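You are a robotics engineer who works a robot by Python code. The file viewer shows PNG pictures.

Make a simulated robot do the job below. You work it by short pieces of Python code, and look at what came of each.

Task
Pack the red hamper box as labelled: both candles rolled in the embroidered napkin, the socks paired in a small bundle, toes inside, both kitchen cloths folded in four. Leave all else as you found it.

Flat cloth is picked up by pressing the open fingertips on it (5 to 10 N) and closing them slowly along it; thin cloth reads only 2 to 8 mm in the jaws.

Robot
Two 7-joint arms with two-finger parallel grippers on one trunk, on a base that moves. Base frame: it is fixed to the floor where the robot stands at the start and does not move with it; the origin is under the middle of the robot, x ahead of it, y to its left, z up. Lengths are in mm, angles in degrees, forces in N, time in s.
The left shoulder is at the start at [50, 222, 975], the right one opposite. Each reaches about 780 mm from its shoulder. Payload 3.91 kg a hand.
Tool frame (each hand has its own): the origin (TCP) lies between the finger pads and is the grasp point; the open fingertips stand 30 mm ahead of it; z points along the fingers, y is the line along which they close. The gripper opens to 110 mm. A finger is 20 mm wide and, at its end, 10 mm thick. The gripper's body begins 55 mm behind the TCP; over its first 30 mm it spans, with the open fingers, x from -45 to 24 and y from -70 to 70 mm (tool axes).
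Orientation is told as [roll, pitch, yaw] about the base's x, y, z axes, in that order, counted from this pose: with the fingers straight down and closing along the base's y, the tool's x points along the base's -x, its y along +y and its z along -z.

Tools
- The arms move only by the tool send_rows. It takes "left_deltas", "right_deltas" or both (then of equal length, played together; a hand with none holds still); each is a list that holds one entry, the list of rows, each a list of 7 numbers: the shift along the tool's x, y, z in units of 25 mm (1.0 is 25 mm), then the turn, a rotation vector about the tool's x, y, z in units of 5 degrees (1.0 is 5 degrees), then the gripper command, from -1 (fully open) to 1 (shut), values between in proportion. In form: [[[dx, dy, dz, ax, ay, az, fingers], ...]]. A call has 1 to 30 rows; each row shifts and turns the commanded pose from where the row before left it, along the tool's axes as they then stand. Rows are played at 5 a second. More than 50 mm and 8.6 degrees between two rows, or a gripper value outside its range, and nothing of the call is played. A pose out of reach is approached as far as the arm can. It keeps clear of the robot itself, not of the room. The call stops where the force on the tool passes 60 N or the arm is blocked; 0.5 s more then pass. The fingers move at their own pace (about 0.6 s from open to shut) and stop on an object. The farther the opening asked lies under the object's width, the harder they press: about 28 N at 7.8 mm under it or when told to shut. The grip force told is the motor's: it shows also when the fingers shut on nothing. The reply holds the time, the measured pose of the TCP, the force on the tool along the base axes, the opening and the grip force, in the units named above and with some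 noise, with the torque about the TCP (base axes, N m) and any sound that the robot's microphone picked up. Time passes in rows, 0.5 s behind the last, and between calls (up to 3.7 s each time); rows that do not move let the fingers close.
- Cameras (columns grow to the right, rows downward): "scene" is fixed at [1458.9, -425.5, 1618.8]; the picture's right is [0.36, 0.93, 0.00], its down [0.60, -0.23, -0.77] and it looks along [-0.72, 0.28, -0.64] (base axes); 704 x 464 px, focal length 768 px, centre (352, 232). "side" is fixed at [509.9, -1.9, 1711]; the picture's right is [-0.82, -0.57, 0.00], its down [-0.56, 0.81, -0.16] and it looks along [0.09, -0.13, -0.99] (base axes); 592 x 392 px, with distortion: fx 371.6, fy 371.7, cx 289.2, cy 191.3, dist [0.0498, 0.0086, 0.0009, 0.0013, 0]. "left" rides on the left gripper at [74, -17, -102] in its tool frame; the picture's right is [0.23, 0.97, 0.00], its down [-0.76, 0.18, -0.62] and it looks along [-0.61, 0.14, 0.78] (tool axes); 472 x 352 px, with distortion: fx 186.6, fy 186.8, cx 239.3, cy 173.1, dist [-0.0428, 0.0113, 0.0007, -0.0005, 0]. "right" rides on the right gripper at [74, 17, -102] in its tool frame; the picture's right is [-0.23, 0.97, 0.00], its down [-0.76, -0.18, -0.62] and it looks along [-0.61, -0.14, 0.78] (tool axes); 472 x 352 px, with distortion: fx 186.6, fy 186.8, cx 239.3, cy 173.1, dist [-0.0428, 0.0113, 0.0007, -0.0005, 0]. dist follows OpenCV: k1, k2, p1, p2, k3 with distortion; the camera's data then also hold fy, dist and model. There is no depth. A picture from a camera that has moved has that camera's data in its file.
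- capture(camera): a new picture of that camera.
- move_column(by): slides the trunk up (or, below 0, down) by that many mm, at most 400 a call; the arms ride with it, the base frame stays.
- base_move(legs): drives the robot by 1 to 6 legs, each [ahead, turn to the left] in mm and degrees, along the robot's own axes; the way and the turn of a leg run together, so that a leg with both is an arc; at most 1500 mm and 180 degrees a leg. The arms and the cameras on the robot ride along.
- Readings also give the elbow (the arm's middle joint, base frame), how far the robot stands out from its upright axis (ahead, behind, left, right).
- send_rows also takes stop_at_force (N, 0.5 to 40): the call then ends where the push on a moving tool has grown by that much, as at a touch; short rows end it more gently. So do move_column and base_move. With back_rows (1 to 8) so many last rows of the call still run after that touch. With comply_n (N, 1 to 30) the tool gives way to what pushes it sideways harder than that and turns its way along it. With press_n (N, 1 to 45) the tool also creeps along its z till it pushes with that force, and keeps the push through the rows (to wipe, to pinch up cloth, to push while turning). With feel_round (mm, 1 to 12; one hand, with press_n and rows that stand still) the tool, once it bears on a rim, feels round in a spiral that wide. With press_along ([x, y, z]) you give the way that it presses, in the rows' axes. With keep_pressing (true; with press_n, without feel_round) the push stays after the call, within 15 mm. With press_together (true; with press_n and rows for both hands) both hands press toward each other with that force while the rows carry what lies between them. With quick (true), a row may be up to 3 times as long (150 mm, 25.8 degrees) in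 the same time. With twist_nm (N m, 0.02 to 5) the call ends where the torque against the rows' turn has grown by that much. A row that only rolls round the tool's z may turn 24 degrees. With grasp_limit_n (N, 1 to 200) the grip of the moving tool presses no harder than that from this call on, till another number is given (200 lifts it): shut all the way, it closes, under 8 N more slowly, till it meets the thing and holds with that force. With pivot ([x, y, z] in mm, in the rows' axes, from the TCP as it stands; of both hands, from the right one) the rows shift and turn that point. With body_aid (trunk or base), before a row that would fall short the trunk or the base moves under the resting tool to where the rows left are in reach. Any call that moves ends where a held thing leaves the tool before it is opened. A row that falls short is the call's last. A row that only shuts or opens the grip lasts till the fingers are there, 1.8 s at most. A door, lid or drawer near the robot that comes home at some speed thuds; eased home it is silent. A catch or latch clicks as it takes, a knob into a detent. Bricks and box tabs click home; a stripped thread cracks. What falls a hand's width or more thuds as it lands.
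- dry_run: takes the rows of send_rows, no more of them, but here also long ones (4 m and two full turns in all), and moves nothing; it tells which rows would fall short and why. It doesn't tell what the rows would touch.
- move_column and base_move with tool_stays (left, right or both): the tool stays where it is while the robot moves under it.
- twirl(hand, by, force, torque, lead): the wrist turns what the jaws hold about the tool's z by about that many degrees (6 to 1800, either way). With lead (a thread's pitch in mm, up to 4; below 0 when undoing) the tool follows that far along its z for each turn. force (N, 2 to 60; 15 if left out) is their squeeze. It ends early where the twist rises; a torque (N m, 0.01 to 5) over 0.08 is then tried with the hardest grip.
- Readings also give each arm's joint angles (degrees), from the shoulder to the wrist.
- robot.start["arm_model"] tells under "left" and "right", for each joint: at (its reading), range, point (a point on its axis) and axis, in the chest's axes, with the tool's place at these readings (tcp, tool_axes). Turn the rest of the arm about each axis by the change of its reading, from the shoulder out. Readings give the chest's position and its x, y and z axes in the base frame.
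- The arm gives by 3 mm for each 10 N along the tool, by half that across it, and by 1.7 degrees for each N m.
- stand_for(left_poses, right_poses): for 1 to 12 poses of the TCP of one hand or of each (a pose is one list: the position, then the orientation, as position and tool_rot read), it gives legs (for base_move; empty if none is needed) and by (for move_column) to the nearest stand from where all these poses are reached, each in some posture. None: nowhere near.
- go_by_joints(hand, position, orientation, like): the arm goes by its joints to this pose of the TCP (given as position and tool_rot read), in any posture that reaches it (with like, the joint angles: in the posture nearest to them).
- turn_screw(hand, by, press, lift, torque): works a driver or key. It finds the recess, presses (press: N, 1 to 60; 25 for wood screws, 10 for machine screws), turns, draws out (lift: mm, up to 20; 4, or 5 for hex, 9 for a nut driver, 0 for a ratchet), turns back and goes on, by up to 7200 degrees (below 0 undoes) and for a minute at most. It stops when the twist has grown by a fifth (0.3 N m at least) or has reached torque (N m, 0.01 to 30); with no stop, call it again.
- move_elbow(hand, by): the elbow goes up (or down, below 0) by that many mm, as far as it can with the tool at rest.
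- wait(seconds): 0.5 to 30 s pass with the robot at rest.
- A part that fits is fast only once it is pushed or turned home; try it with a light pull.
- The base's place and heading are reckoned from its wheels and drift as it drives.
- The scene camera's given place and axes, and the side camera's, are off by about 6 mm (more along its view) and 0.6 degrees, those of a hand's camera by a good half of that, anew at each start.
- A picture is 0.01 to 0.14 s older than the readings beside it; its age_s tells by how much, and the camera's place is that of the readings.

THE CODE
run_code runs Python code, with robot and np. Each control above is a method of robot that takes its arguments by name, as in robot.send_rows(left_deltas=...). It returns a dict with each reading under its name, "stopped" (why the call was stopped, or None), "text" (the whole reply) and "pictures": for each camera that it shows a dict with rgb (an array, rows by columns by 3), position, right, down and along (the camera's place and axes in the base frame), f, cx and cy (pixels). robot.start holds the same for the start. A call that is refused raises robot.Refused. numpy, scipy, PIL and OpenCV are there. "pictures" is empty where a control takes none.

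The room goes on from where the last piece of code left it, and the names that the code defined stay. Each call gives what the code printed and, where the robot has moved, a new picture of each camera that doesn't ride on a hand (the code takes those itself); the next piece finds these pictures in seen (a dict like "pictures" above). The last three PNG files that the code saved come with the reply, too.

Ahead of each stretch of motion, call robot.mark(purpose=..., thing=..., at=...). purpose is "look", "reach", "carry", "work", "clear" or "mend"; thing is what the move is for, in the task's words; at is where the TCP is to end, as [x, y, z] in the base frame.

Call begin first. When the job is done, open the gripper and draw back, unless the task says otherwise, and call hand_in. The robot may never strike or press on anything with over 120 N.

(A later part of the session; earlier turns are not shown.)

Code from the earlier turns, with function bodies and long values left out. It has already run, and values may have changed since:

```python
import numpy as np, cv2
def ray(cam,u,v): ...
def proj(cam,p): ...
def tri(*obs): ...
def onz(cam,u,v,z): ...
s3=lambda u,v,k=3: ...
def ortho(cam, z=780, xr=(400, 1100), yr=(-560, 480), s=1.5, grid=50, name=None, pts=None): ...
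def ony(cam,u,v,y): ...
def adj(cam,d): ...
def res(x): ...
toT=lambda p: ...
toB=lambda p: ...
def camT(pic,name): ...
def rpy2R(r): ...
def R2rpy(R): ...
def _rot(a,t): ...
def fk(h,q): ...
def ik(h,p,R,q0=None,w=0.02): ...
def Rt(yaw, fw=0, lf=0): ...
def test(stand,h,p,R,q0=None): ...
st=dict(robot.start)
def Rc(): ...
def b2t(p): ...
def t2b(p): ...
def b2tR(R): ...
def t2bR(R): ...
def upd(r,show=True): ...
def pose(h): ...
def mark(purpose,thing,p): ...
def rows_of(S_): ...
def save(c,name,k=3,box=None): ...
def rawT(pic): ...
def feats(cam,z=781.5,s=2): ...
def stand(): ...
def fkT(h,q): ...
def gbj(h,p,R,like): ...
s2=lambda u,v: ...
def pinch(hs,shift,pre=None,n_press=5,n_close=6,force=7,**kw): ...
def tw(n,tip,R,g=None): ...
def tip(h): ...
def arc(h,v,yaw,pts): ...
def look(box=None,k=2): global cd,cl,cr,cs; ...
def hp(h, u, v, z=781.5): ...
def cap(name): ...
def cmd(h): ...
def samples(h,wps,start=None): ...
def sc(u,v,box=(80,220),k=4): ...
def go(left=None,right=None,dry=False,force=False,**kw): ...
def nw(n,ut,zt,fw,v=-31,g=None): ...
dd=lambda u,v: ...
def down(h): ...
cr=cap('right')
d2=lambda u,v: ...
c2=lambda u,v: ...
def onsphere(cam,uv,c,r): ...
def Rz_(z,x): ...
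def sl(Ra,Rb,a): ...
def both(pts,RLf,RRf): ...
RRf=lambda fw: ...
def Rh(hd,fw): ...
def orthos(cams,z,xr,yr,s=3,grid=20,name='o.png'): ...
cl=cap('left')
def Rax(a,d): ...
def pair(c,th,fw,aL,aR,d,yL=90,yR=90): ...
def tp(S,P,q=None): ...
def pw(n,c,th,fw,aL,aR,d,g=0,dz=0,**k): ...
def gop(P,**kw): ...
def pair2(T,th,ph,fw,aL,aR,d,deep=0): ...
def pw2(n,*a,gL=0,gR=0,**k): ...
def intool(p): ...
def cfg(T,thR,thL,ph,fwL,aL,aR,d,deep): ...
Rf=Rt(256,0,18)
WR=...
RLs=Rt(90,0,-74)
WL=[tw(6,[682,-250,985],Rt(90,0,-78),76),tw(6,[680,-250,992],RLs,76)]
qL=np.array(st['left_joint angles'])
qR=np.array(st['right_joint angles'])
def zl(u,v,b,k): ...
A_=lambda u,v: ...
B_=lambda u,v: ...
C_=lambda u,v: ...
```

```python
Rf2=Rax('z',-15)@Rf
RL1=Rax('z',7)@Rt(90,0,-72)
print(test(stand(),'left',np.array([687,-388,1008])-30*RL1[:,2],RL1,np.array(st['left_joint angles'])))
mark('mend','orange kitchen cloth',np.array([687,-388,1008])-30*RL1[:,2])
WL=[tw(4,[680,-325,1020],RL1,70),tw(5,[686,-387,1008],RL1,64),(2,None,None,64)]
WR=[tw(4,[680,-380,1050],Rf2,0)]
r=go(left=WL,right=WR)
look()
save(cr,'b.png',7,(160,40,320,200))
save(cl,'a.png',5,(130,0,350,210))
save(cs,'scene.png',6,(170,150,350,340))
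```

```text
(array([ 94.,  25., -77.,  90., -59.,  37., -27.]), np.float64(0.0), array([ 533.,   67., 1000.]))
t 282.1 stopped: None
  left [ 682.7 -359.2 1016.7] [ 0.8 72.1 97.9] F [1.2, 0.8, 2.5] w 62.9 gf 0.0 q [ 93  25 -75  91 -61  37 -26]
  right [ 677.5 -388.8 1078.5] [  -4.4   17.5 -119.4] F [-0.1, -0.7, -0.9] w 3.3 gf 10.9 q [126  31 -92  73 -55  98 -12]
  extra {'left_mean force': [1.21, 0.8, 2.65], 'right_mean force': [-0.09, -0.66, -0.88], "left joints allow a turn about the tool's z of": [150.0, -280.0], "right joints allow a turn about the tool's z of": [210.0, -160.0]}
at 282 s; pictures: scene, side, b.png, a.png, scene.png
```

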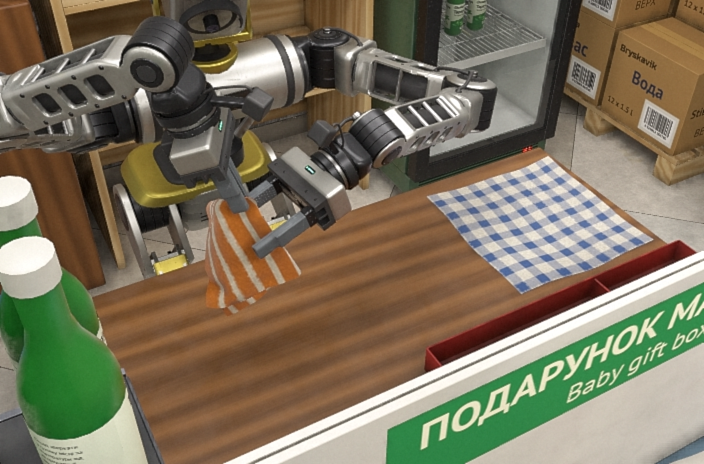

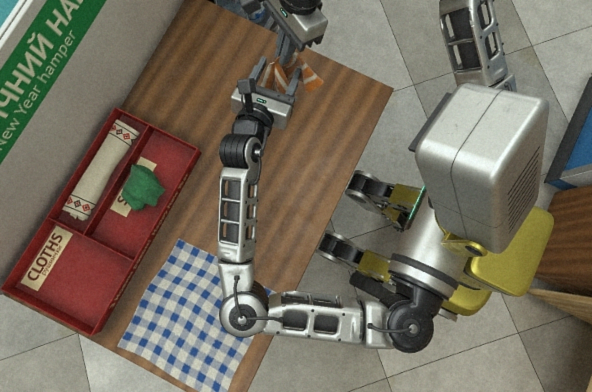

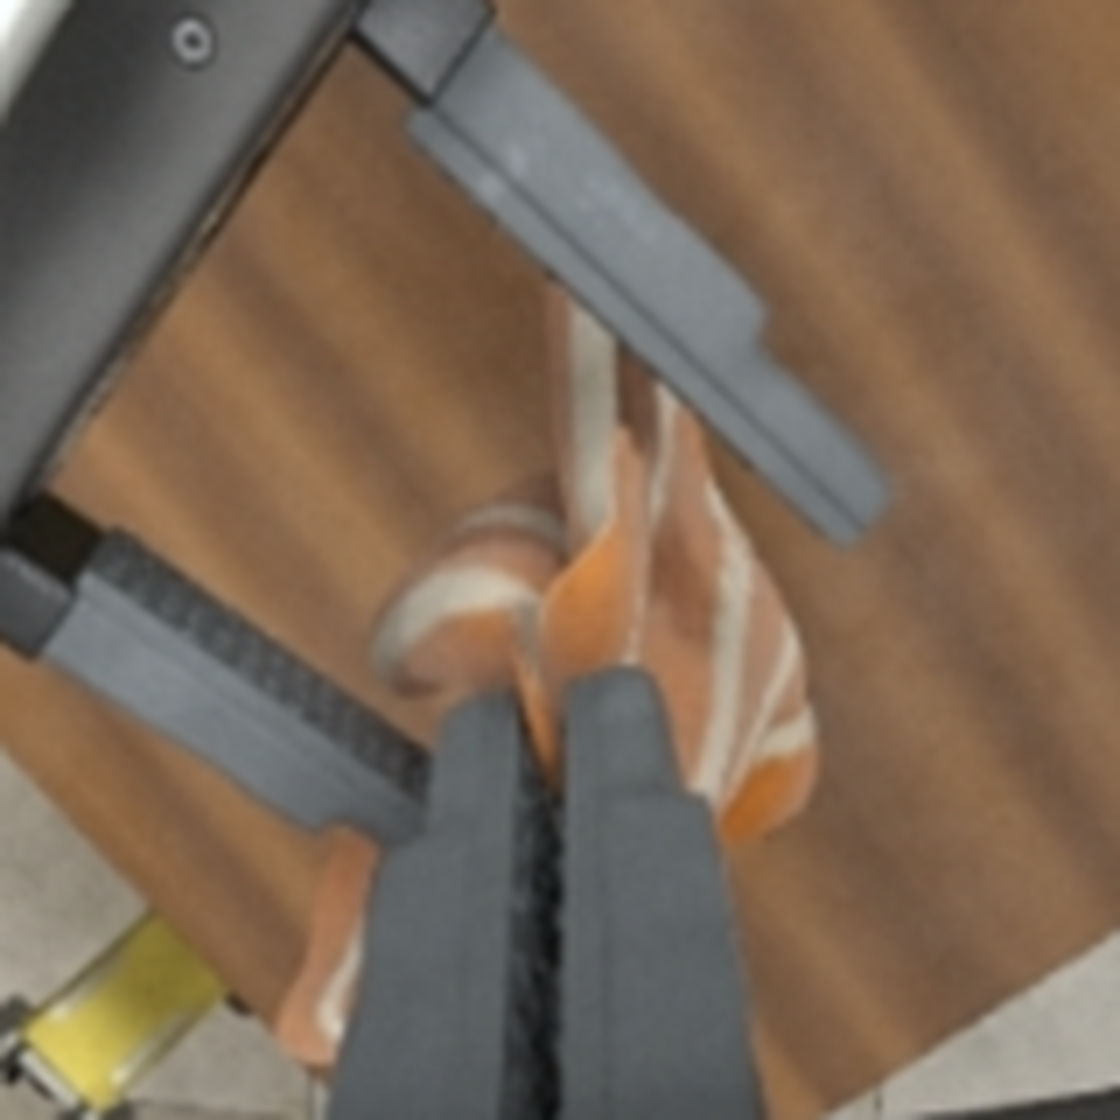

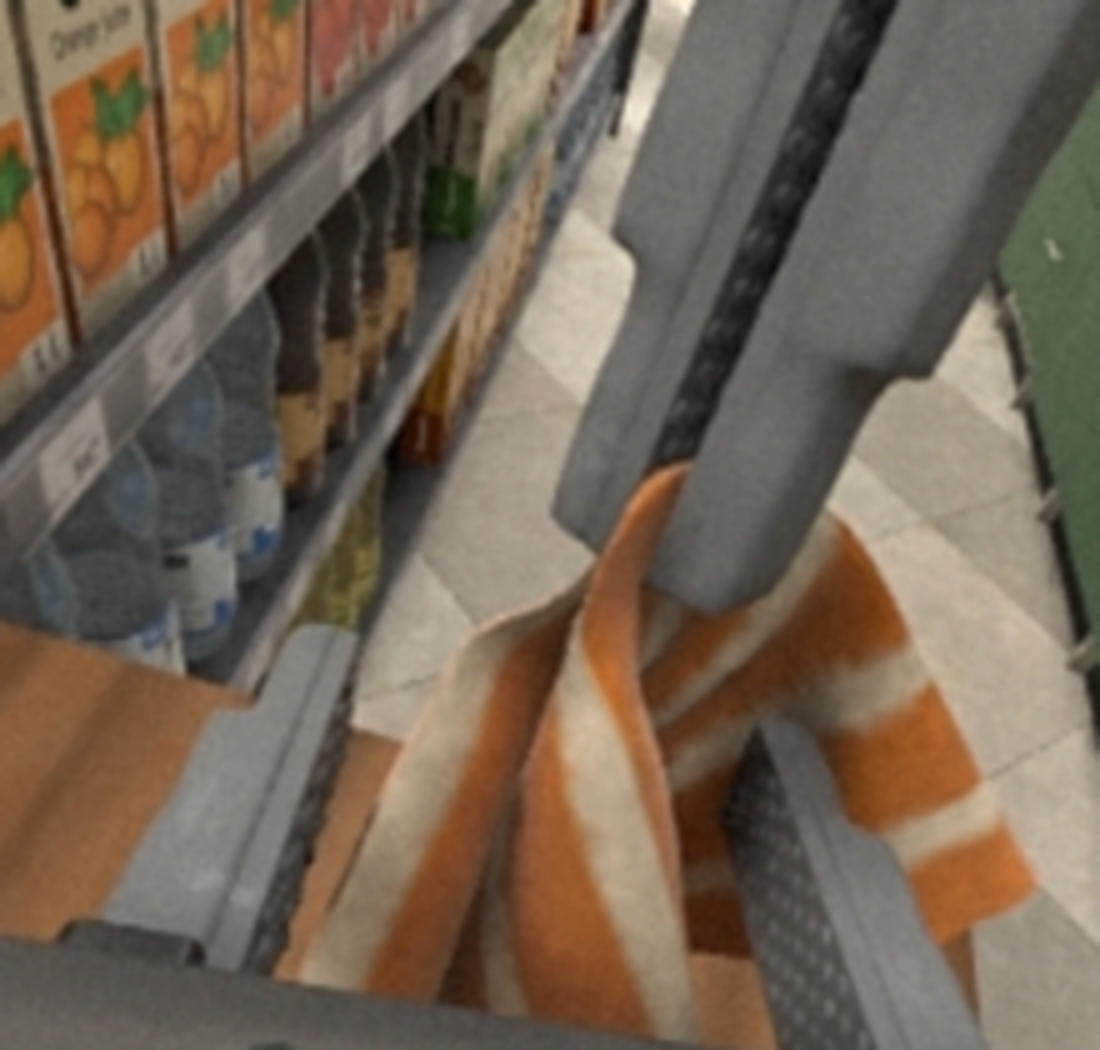

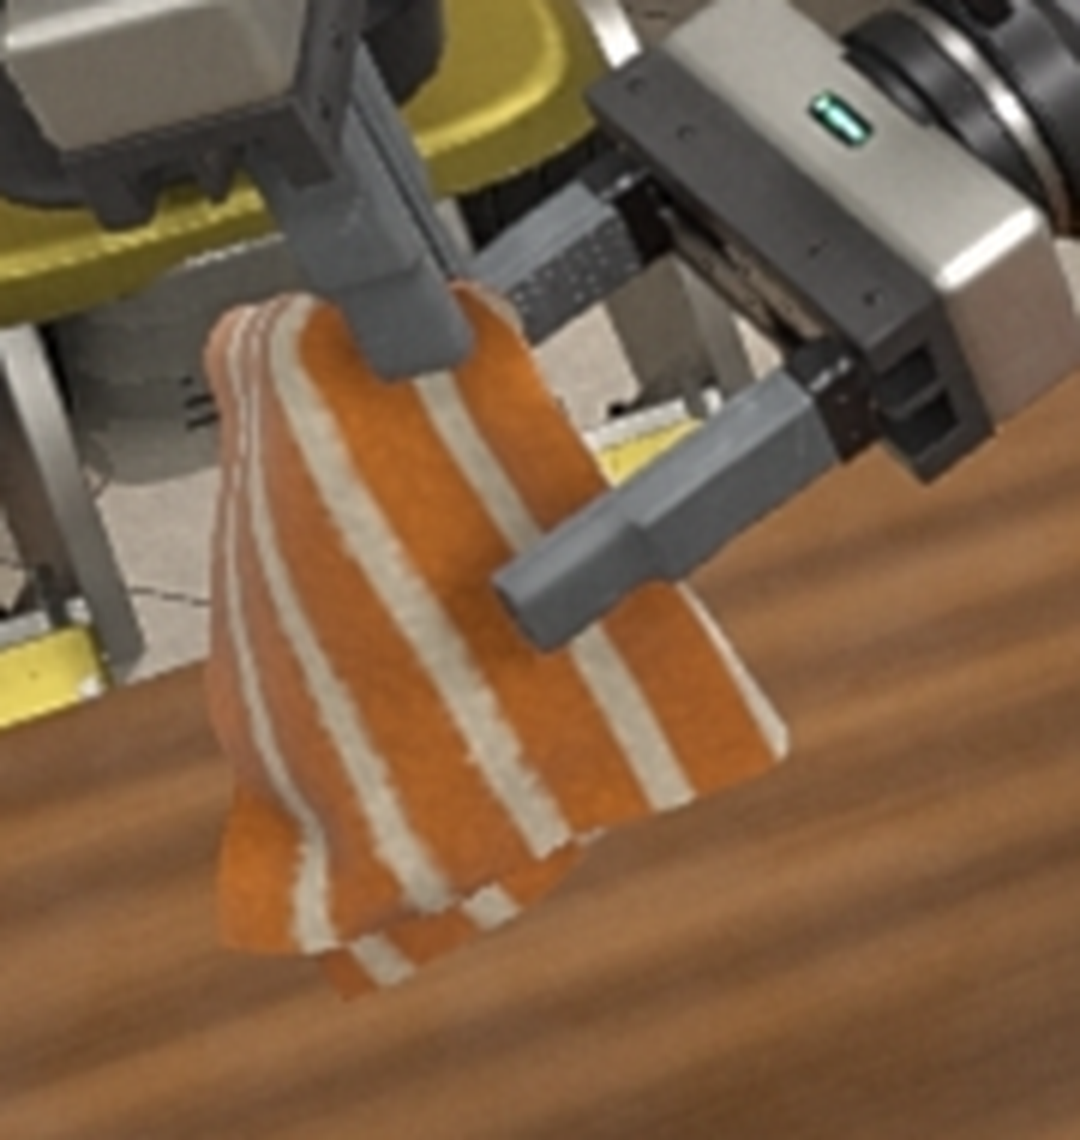

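```python
mark('mend','orange kitchen cloth',np.array([690,-374,988])-30*RL1[:,2])
WL=[tw(6,[689,-382,1004],RL1,18),tw(5,[691,-373,988],RL1,13),(3,None,None,0),(2,None,None,0)]
r=go(left=WL)
look()
save(cr,'b.png',7,(160,40,320,200))
save(cl,'a.png',5,(130,0,350,210))
save(cs,'scene.png',6,(170,150,350,340))
```

```text
t 291.1 stopped: None
  left [ 687.5 -344.8  997.6] [-0.9 71.9 95.9] F [1.0, -0.1, 3.2] w 3.7 gf 10.0 q [ 90  27 -74  92 -61  38 -30]
  right [ 677.6 -388.6 1078.1] [  -4.4   17.6 -119.4] F [0.2, 0.0, -2.3] w 3.3 gf 11.1 q [126  31 -92  73 -55  98 -12]
  extra {'left_mean force': [1.05, -0.21, 3.3], 'right_mean force': [0.26, 0.01, -2.32], "left joints allow a turn about the tool's z of": [150.0, -290.0]}
at 291 s; pictures: scene, side, b.png, a.png, scene.png
```

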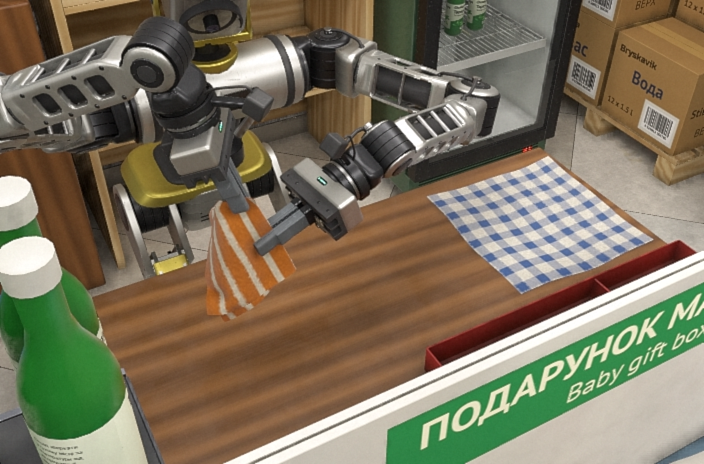

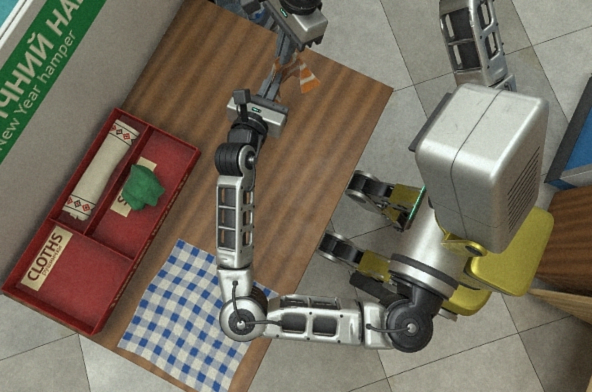

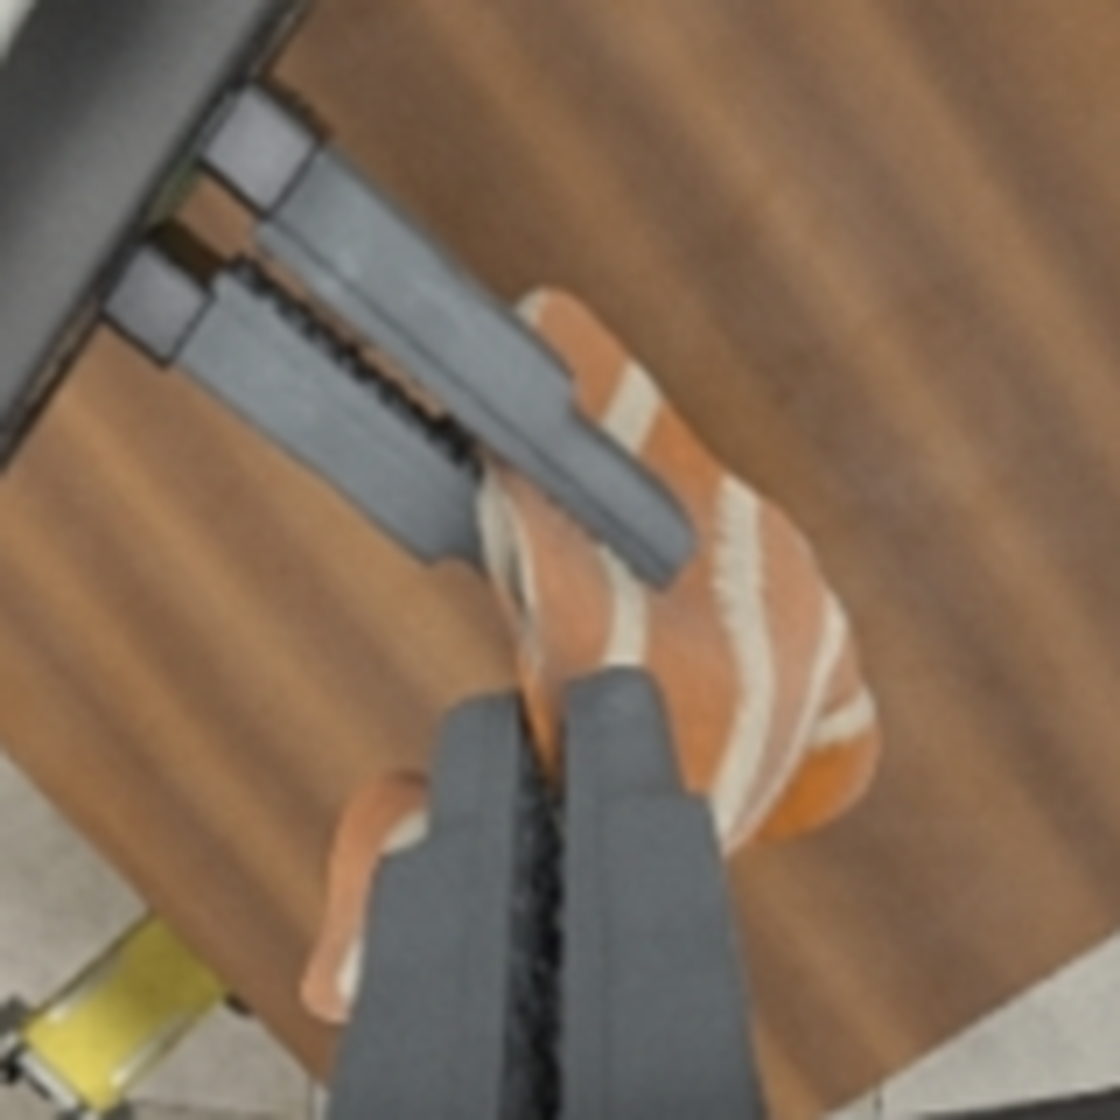

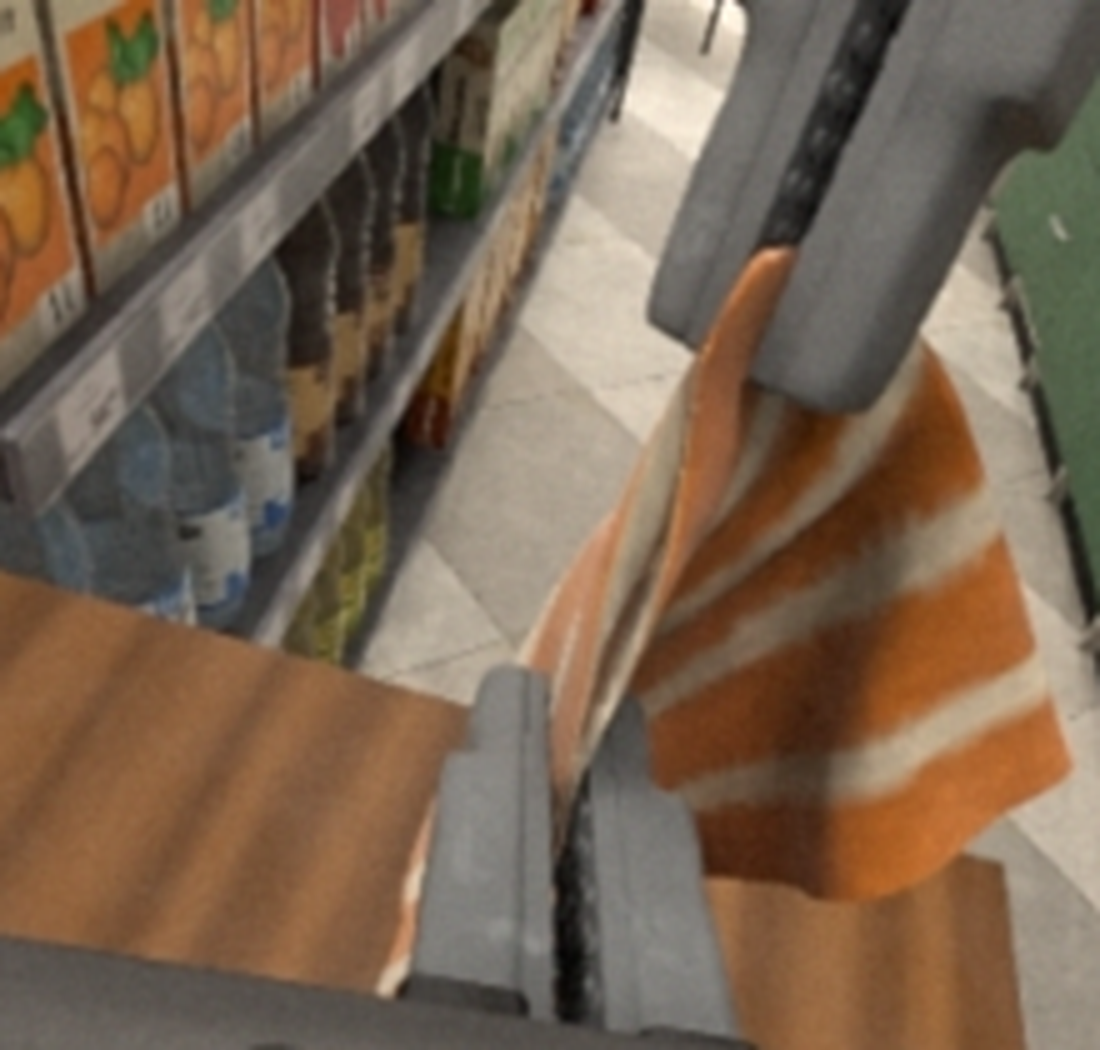

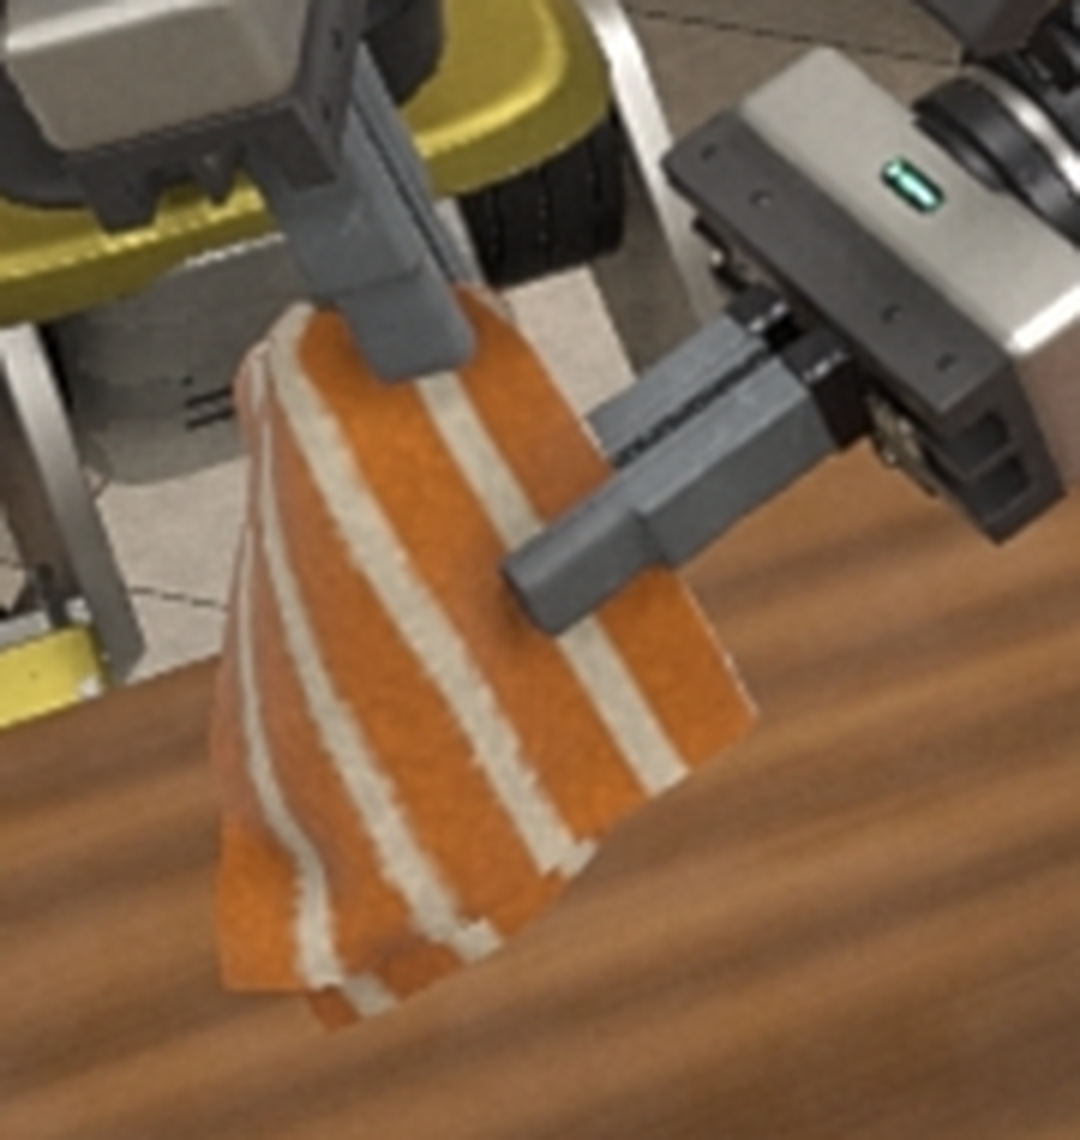

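```python
tl,tr=tip('left'),tip('right');RLc=pose('left')[1];RRc=pose('right')[1]
def rot(a,cL,tw_=0):
    M=Rax('x',a);cL=np.array(cL,float)
    return (cL,M@RLc),(cL+M@(tr-tl)*0.98,M@Rax('z',tw_)@RRc)
(l1,L1),(r1,R1)=rot(25,[688,-350,995],12)
(l2,L2),(r2,R2)=rot(50,[685,-325,1000],25)
L3=Rh(2,4)
WL=[tw(5,l1,L1,0),tw(5,l2,L2,0),(2,None,None,0),tw(6,[680,-280,995],L3,0),(3,None,None,0)]
r3=r2-70*R2[:,2]
WR=[tw(5,r1,R1,0),tw(5,r2,R2,0),(2,None,None,30),tw(6,r3,R2,34),(3,None,None,34)]
print(test(stand(),'right',r2-30*R2[:,2],R2,np.array(st['right_joint angles'])),test(stand(),'right',r3-30*R2[:,2],R2,np.array(st['right_joint angles'])))
go(left=WL,right=WR,dry=True)
```

```text
(array([ 98.,  52., -74.,  84., -30.,  73., -51.]), np.float64(0.0), array([ 453., -709., 1007.])) (array([102.,  55., -75.,  75., -27.,  85., -54.]), np.float64(0.0), array([ 440., -717., 1018.]))
every row is in reach
at 291 s; pictures: scene, side
```

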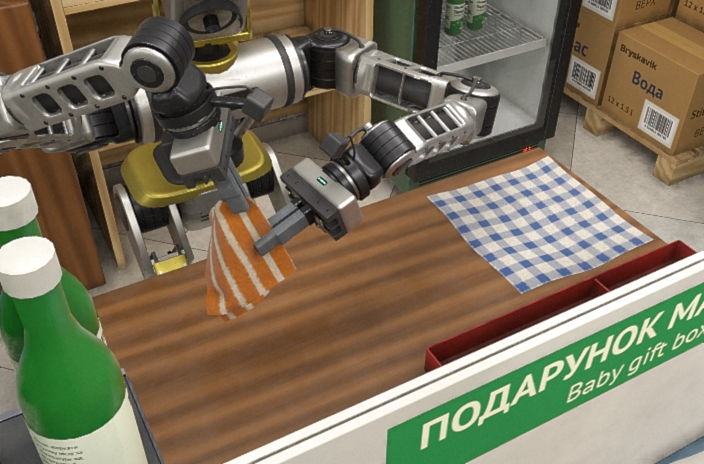

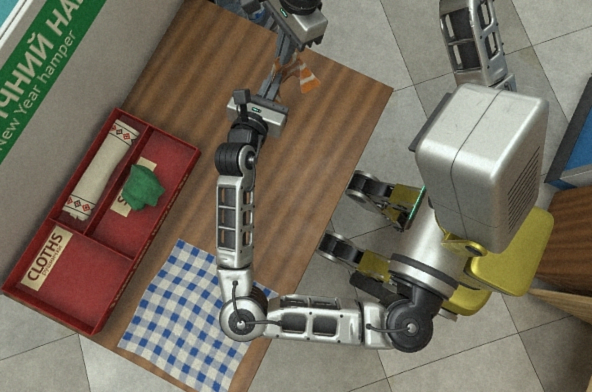

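```python
mark('mend','orange kitchen cloth',np.array([680,-280,995])-30*L3[:,2])
r=go(left=WL,right=WR)
look()
save(cs,'scene.png',6,(210,160,390,340))
save(cr,'b.png',4,(100,0,380,210))
```

```text
t 295.6 stopped: None
  left [ 677.8 -279.1 1025. ] [-4.2  0.2 91.9] F [-0.1, -0.2, -0.9] w 3.7 gf 10.0 q [123   2 -94  59 -64 102 -30]
  right [ 678.9 -468.1 1071.8] [ -13.1   67.3 -101.1] F [-0.2, -3.7, 0.8] w 33.2 gf 0.1 q [101  55 -74  75 -28  85 -54]
  extra {'left_mean force': [0.26, -0.09, -0.86], 'right_mean force': [-0.2, -3.62, 0.67], "left joints allow a turn about the tool's z of": [140.0, -220.0], "right joints allow a turn about the tool's z of": [250.0, -130.0]}
at 296 s; pictures: scene, side, hands.png, scene.png, b.png
```

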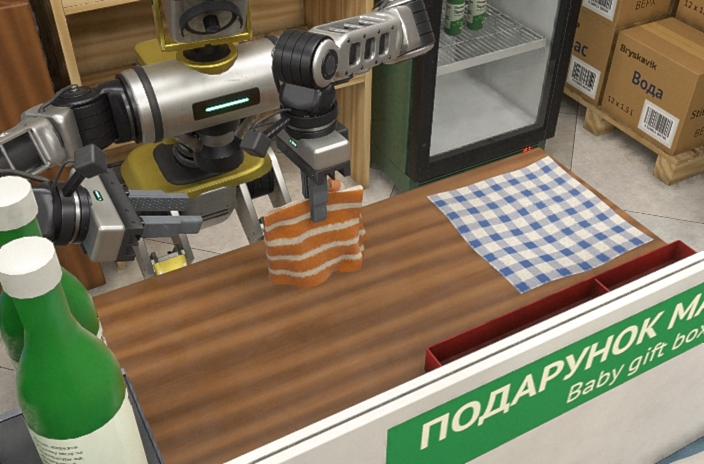

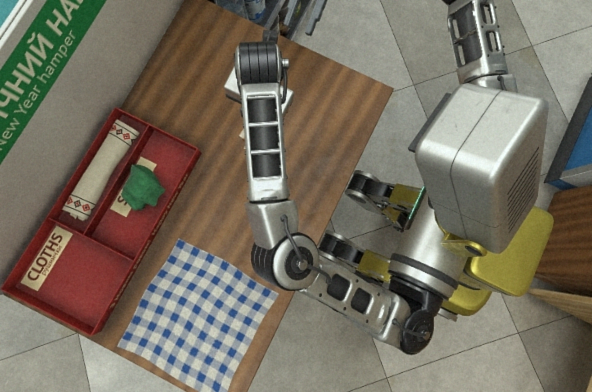

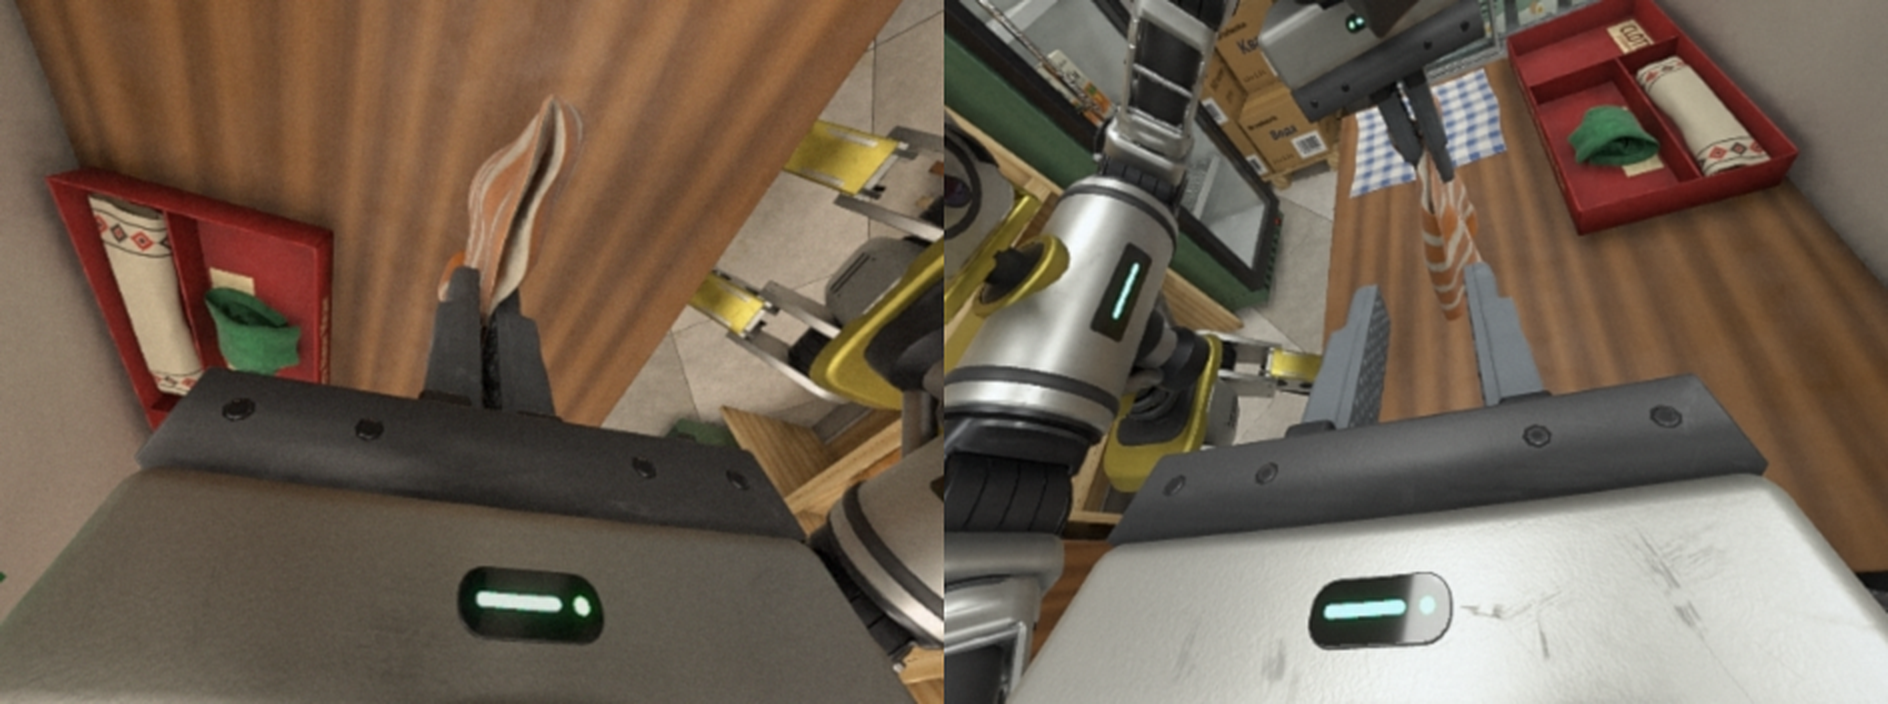

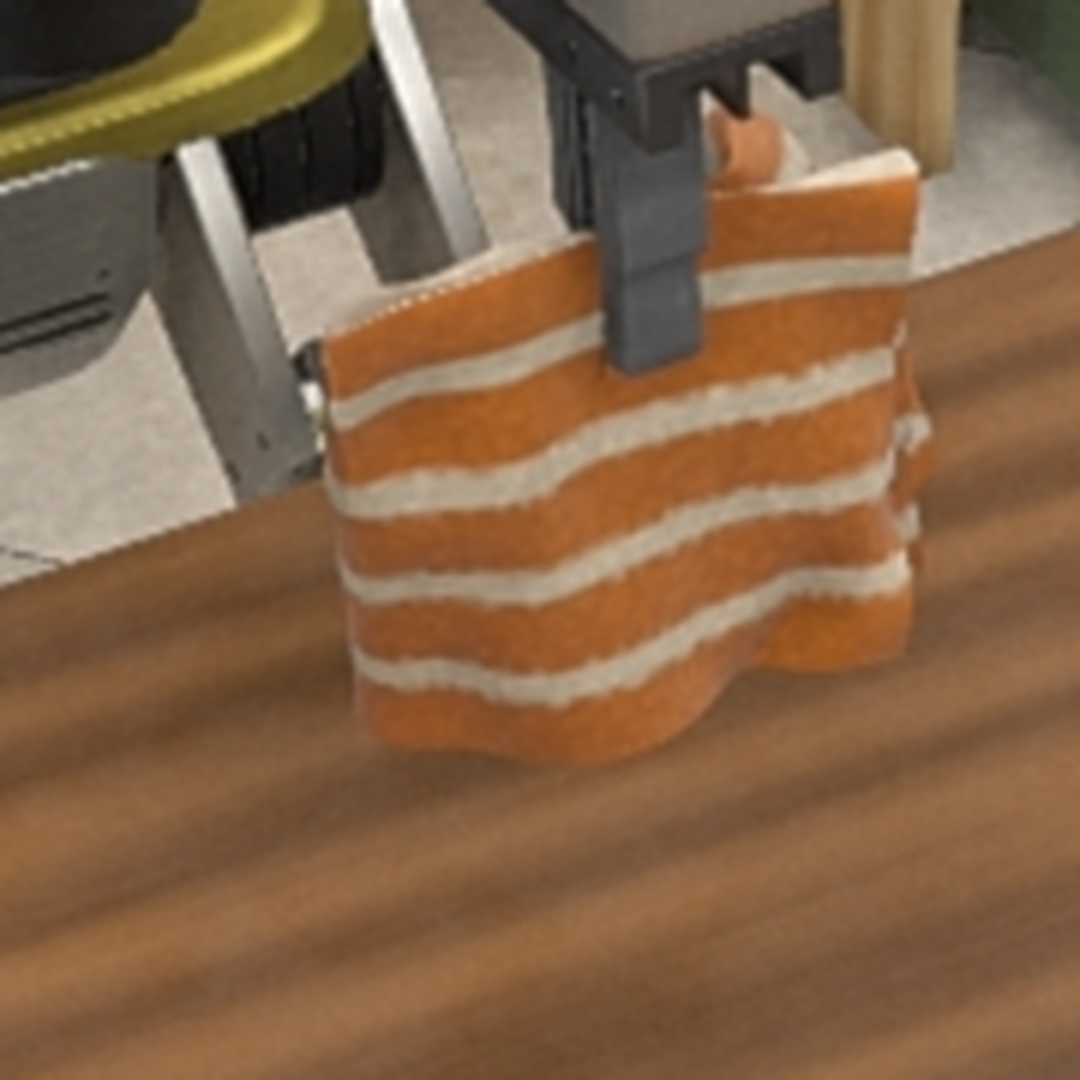

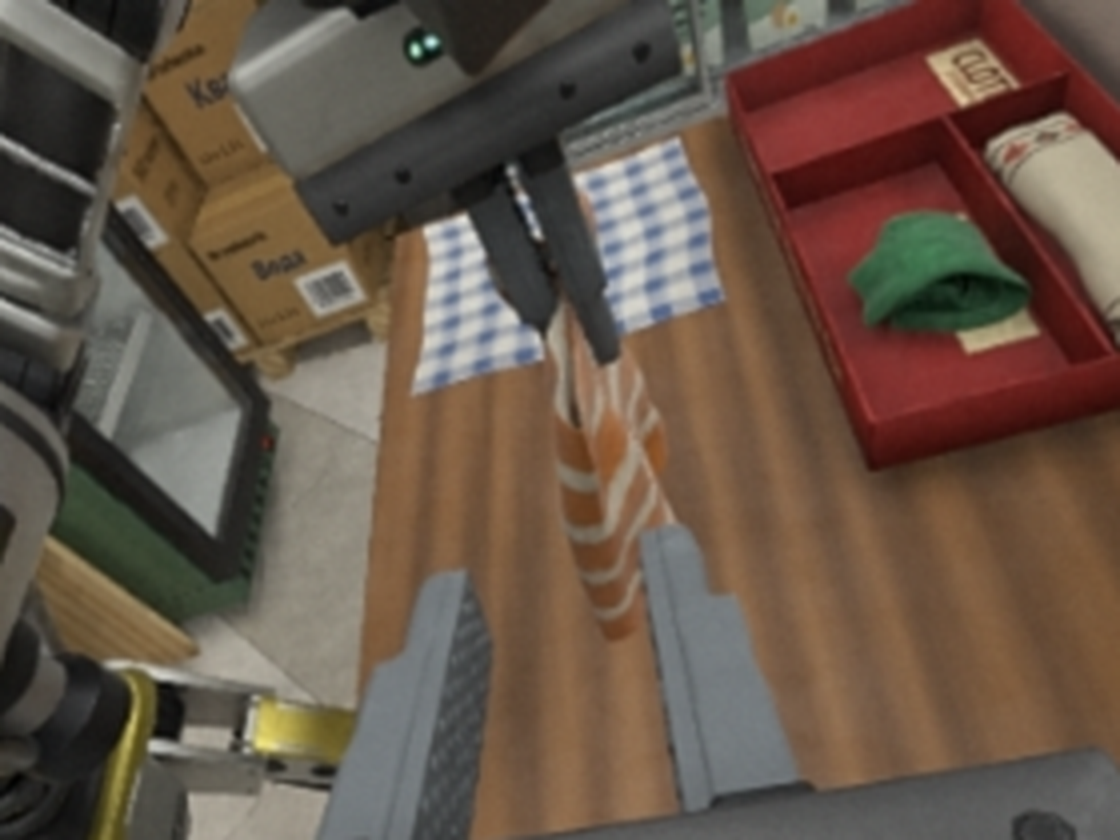

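```python
look()
save(cs,'scene.png',8,(250,165,385,300))
save(cr,'b.png',8,(190,10,290,170))
for px in [(339,180),(362,187),(264.5,217),(272,283),(361,268)]:
    print(px,onz(cs,*px,1030).round(),onz(cs,*px,1020).round(),onz(cs,*px,895).round())
print(tip('left'))
```

```text
(339, 180) [ 668. -241. 1030.] [ 656. -234. 1020.] [ 503. -154.  895.]
(362, 187) [ 696. -222. 1030.] [ 684. -215. 1020.] [ 537. -131.  895.]
(264.5, 217) [ 694. -357. 1030.] [ 682. -353. 1020.] [ 534. -297.  895.]
(272, 283) [ 806. -397. 1030.] [ 796. -393. 1020.] [ 672. -346.  895.]
(361, 268) [ 831. -298. 1030.] [ 821. -293. 1020.] [ 702. -224.  895.]
[ 680.02714113 -279.08586342  995.08074796]
at 297 s; pictures: hands.png, scene.png, b.png
```

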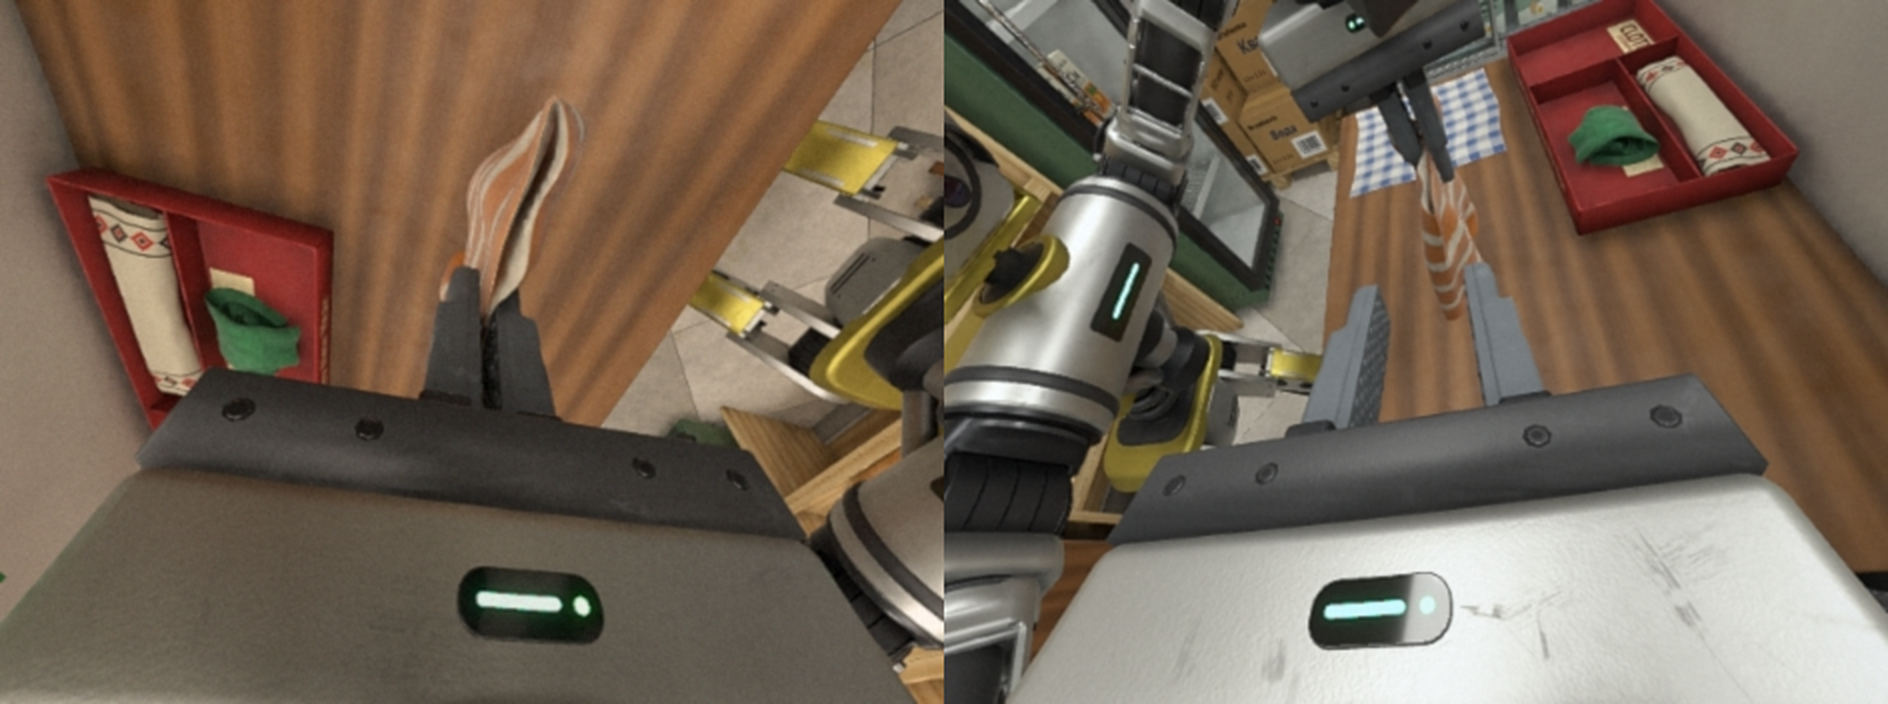

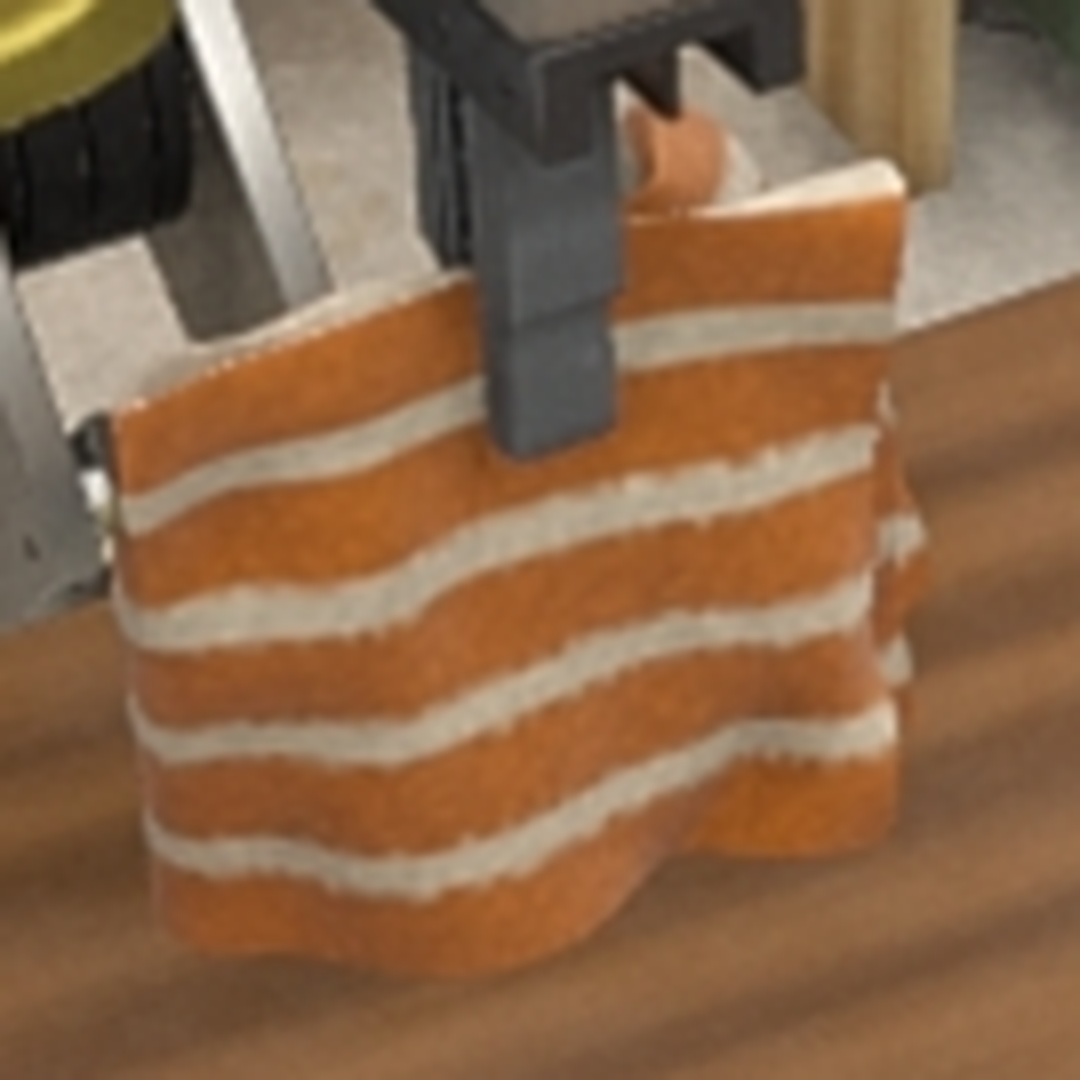

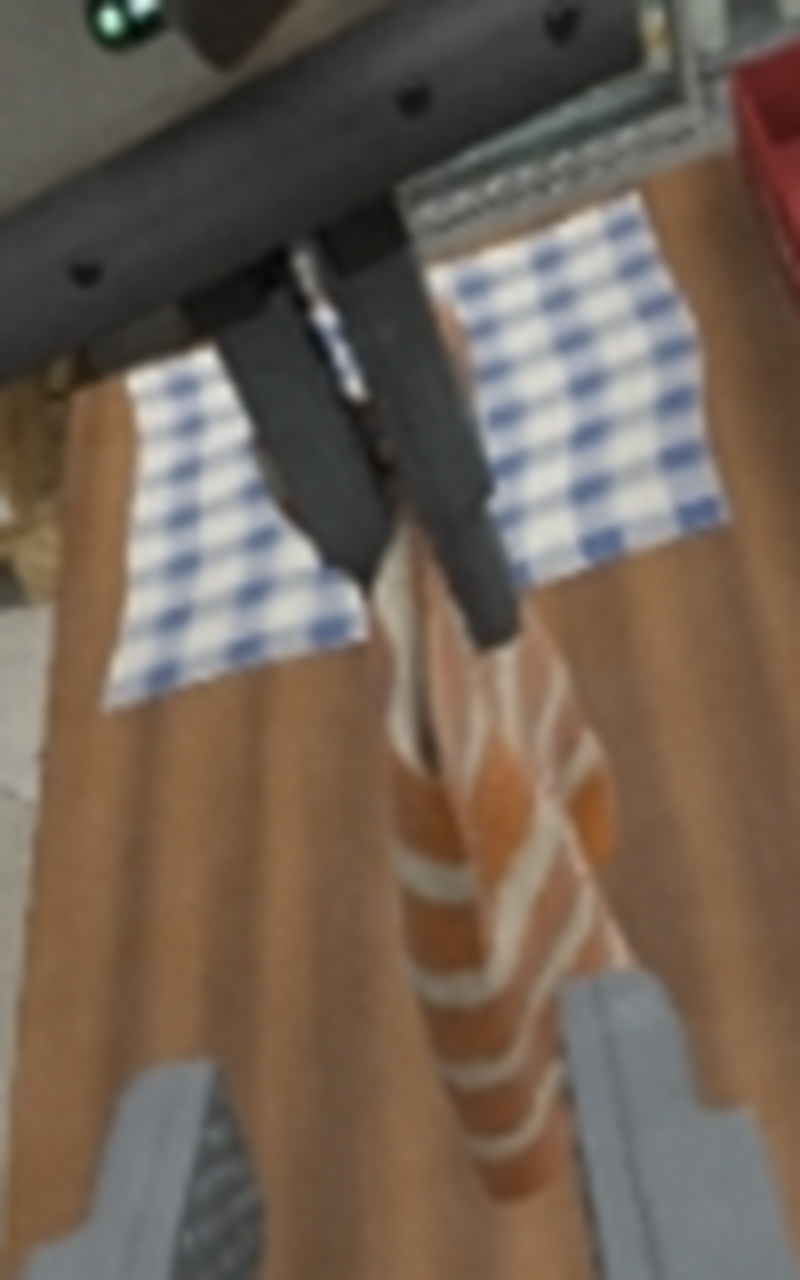

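```python
WL=[tw(8,[680,-200,1000],Rt(150,8),0),tw(8,[680,-130,1000],Rt(210,12),0),tw(8,[680,-70,1000],Rt(270,14),0)]
WR=[tw(12,[600,-400,960],Rt(270,0,5),44)]
mark('carry','orange kitchen cloth',[673,-70,1029])
r=go(left=WL,right=WR)
look()
save(cs,'scene.png',8,(380,130,515,265))
```

```text
t 302.0 stopped: None
  left [ 672.4  -70.5 1029.1] [ 13.9   0.  -89.8] F [0.6, 0.1, -1.1] w 3.7 gf 10.0 q [ 145   35 -123   90  -57   84  134]
  right [ 600.6 -404.5  990.8] [ -0.1   5.2 -90. ] F [0.4, -0.7, -0.3] w 42.2 gf 0.1 q [121  40 -90 101 -60 100 -25]
  extra {"left joints allow a turn about the tool's z of": [310.0, -50.0], "right joints allow a turn about the tool's z of": [220.0, -150.0]}
at 302 s; pictures: scene, side, hands.png, scene.png
```

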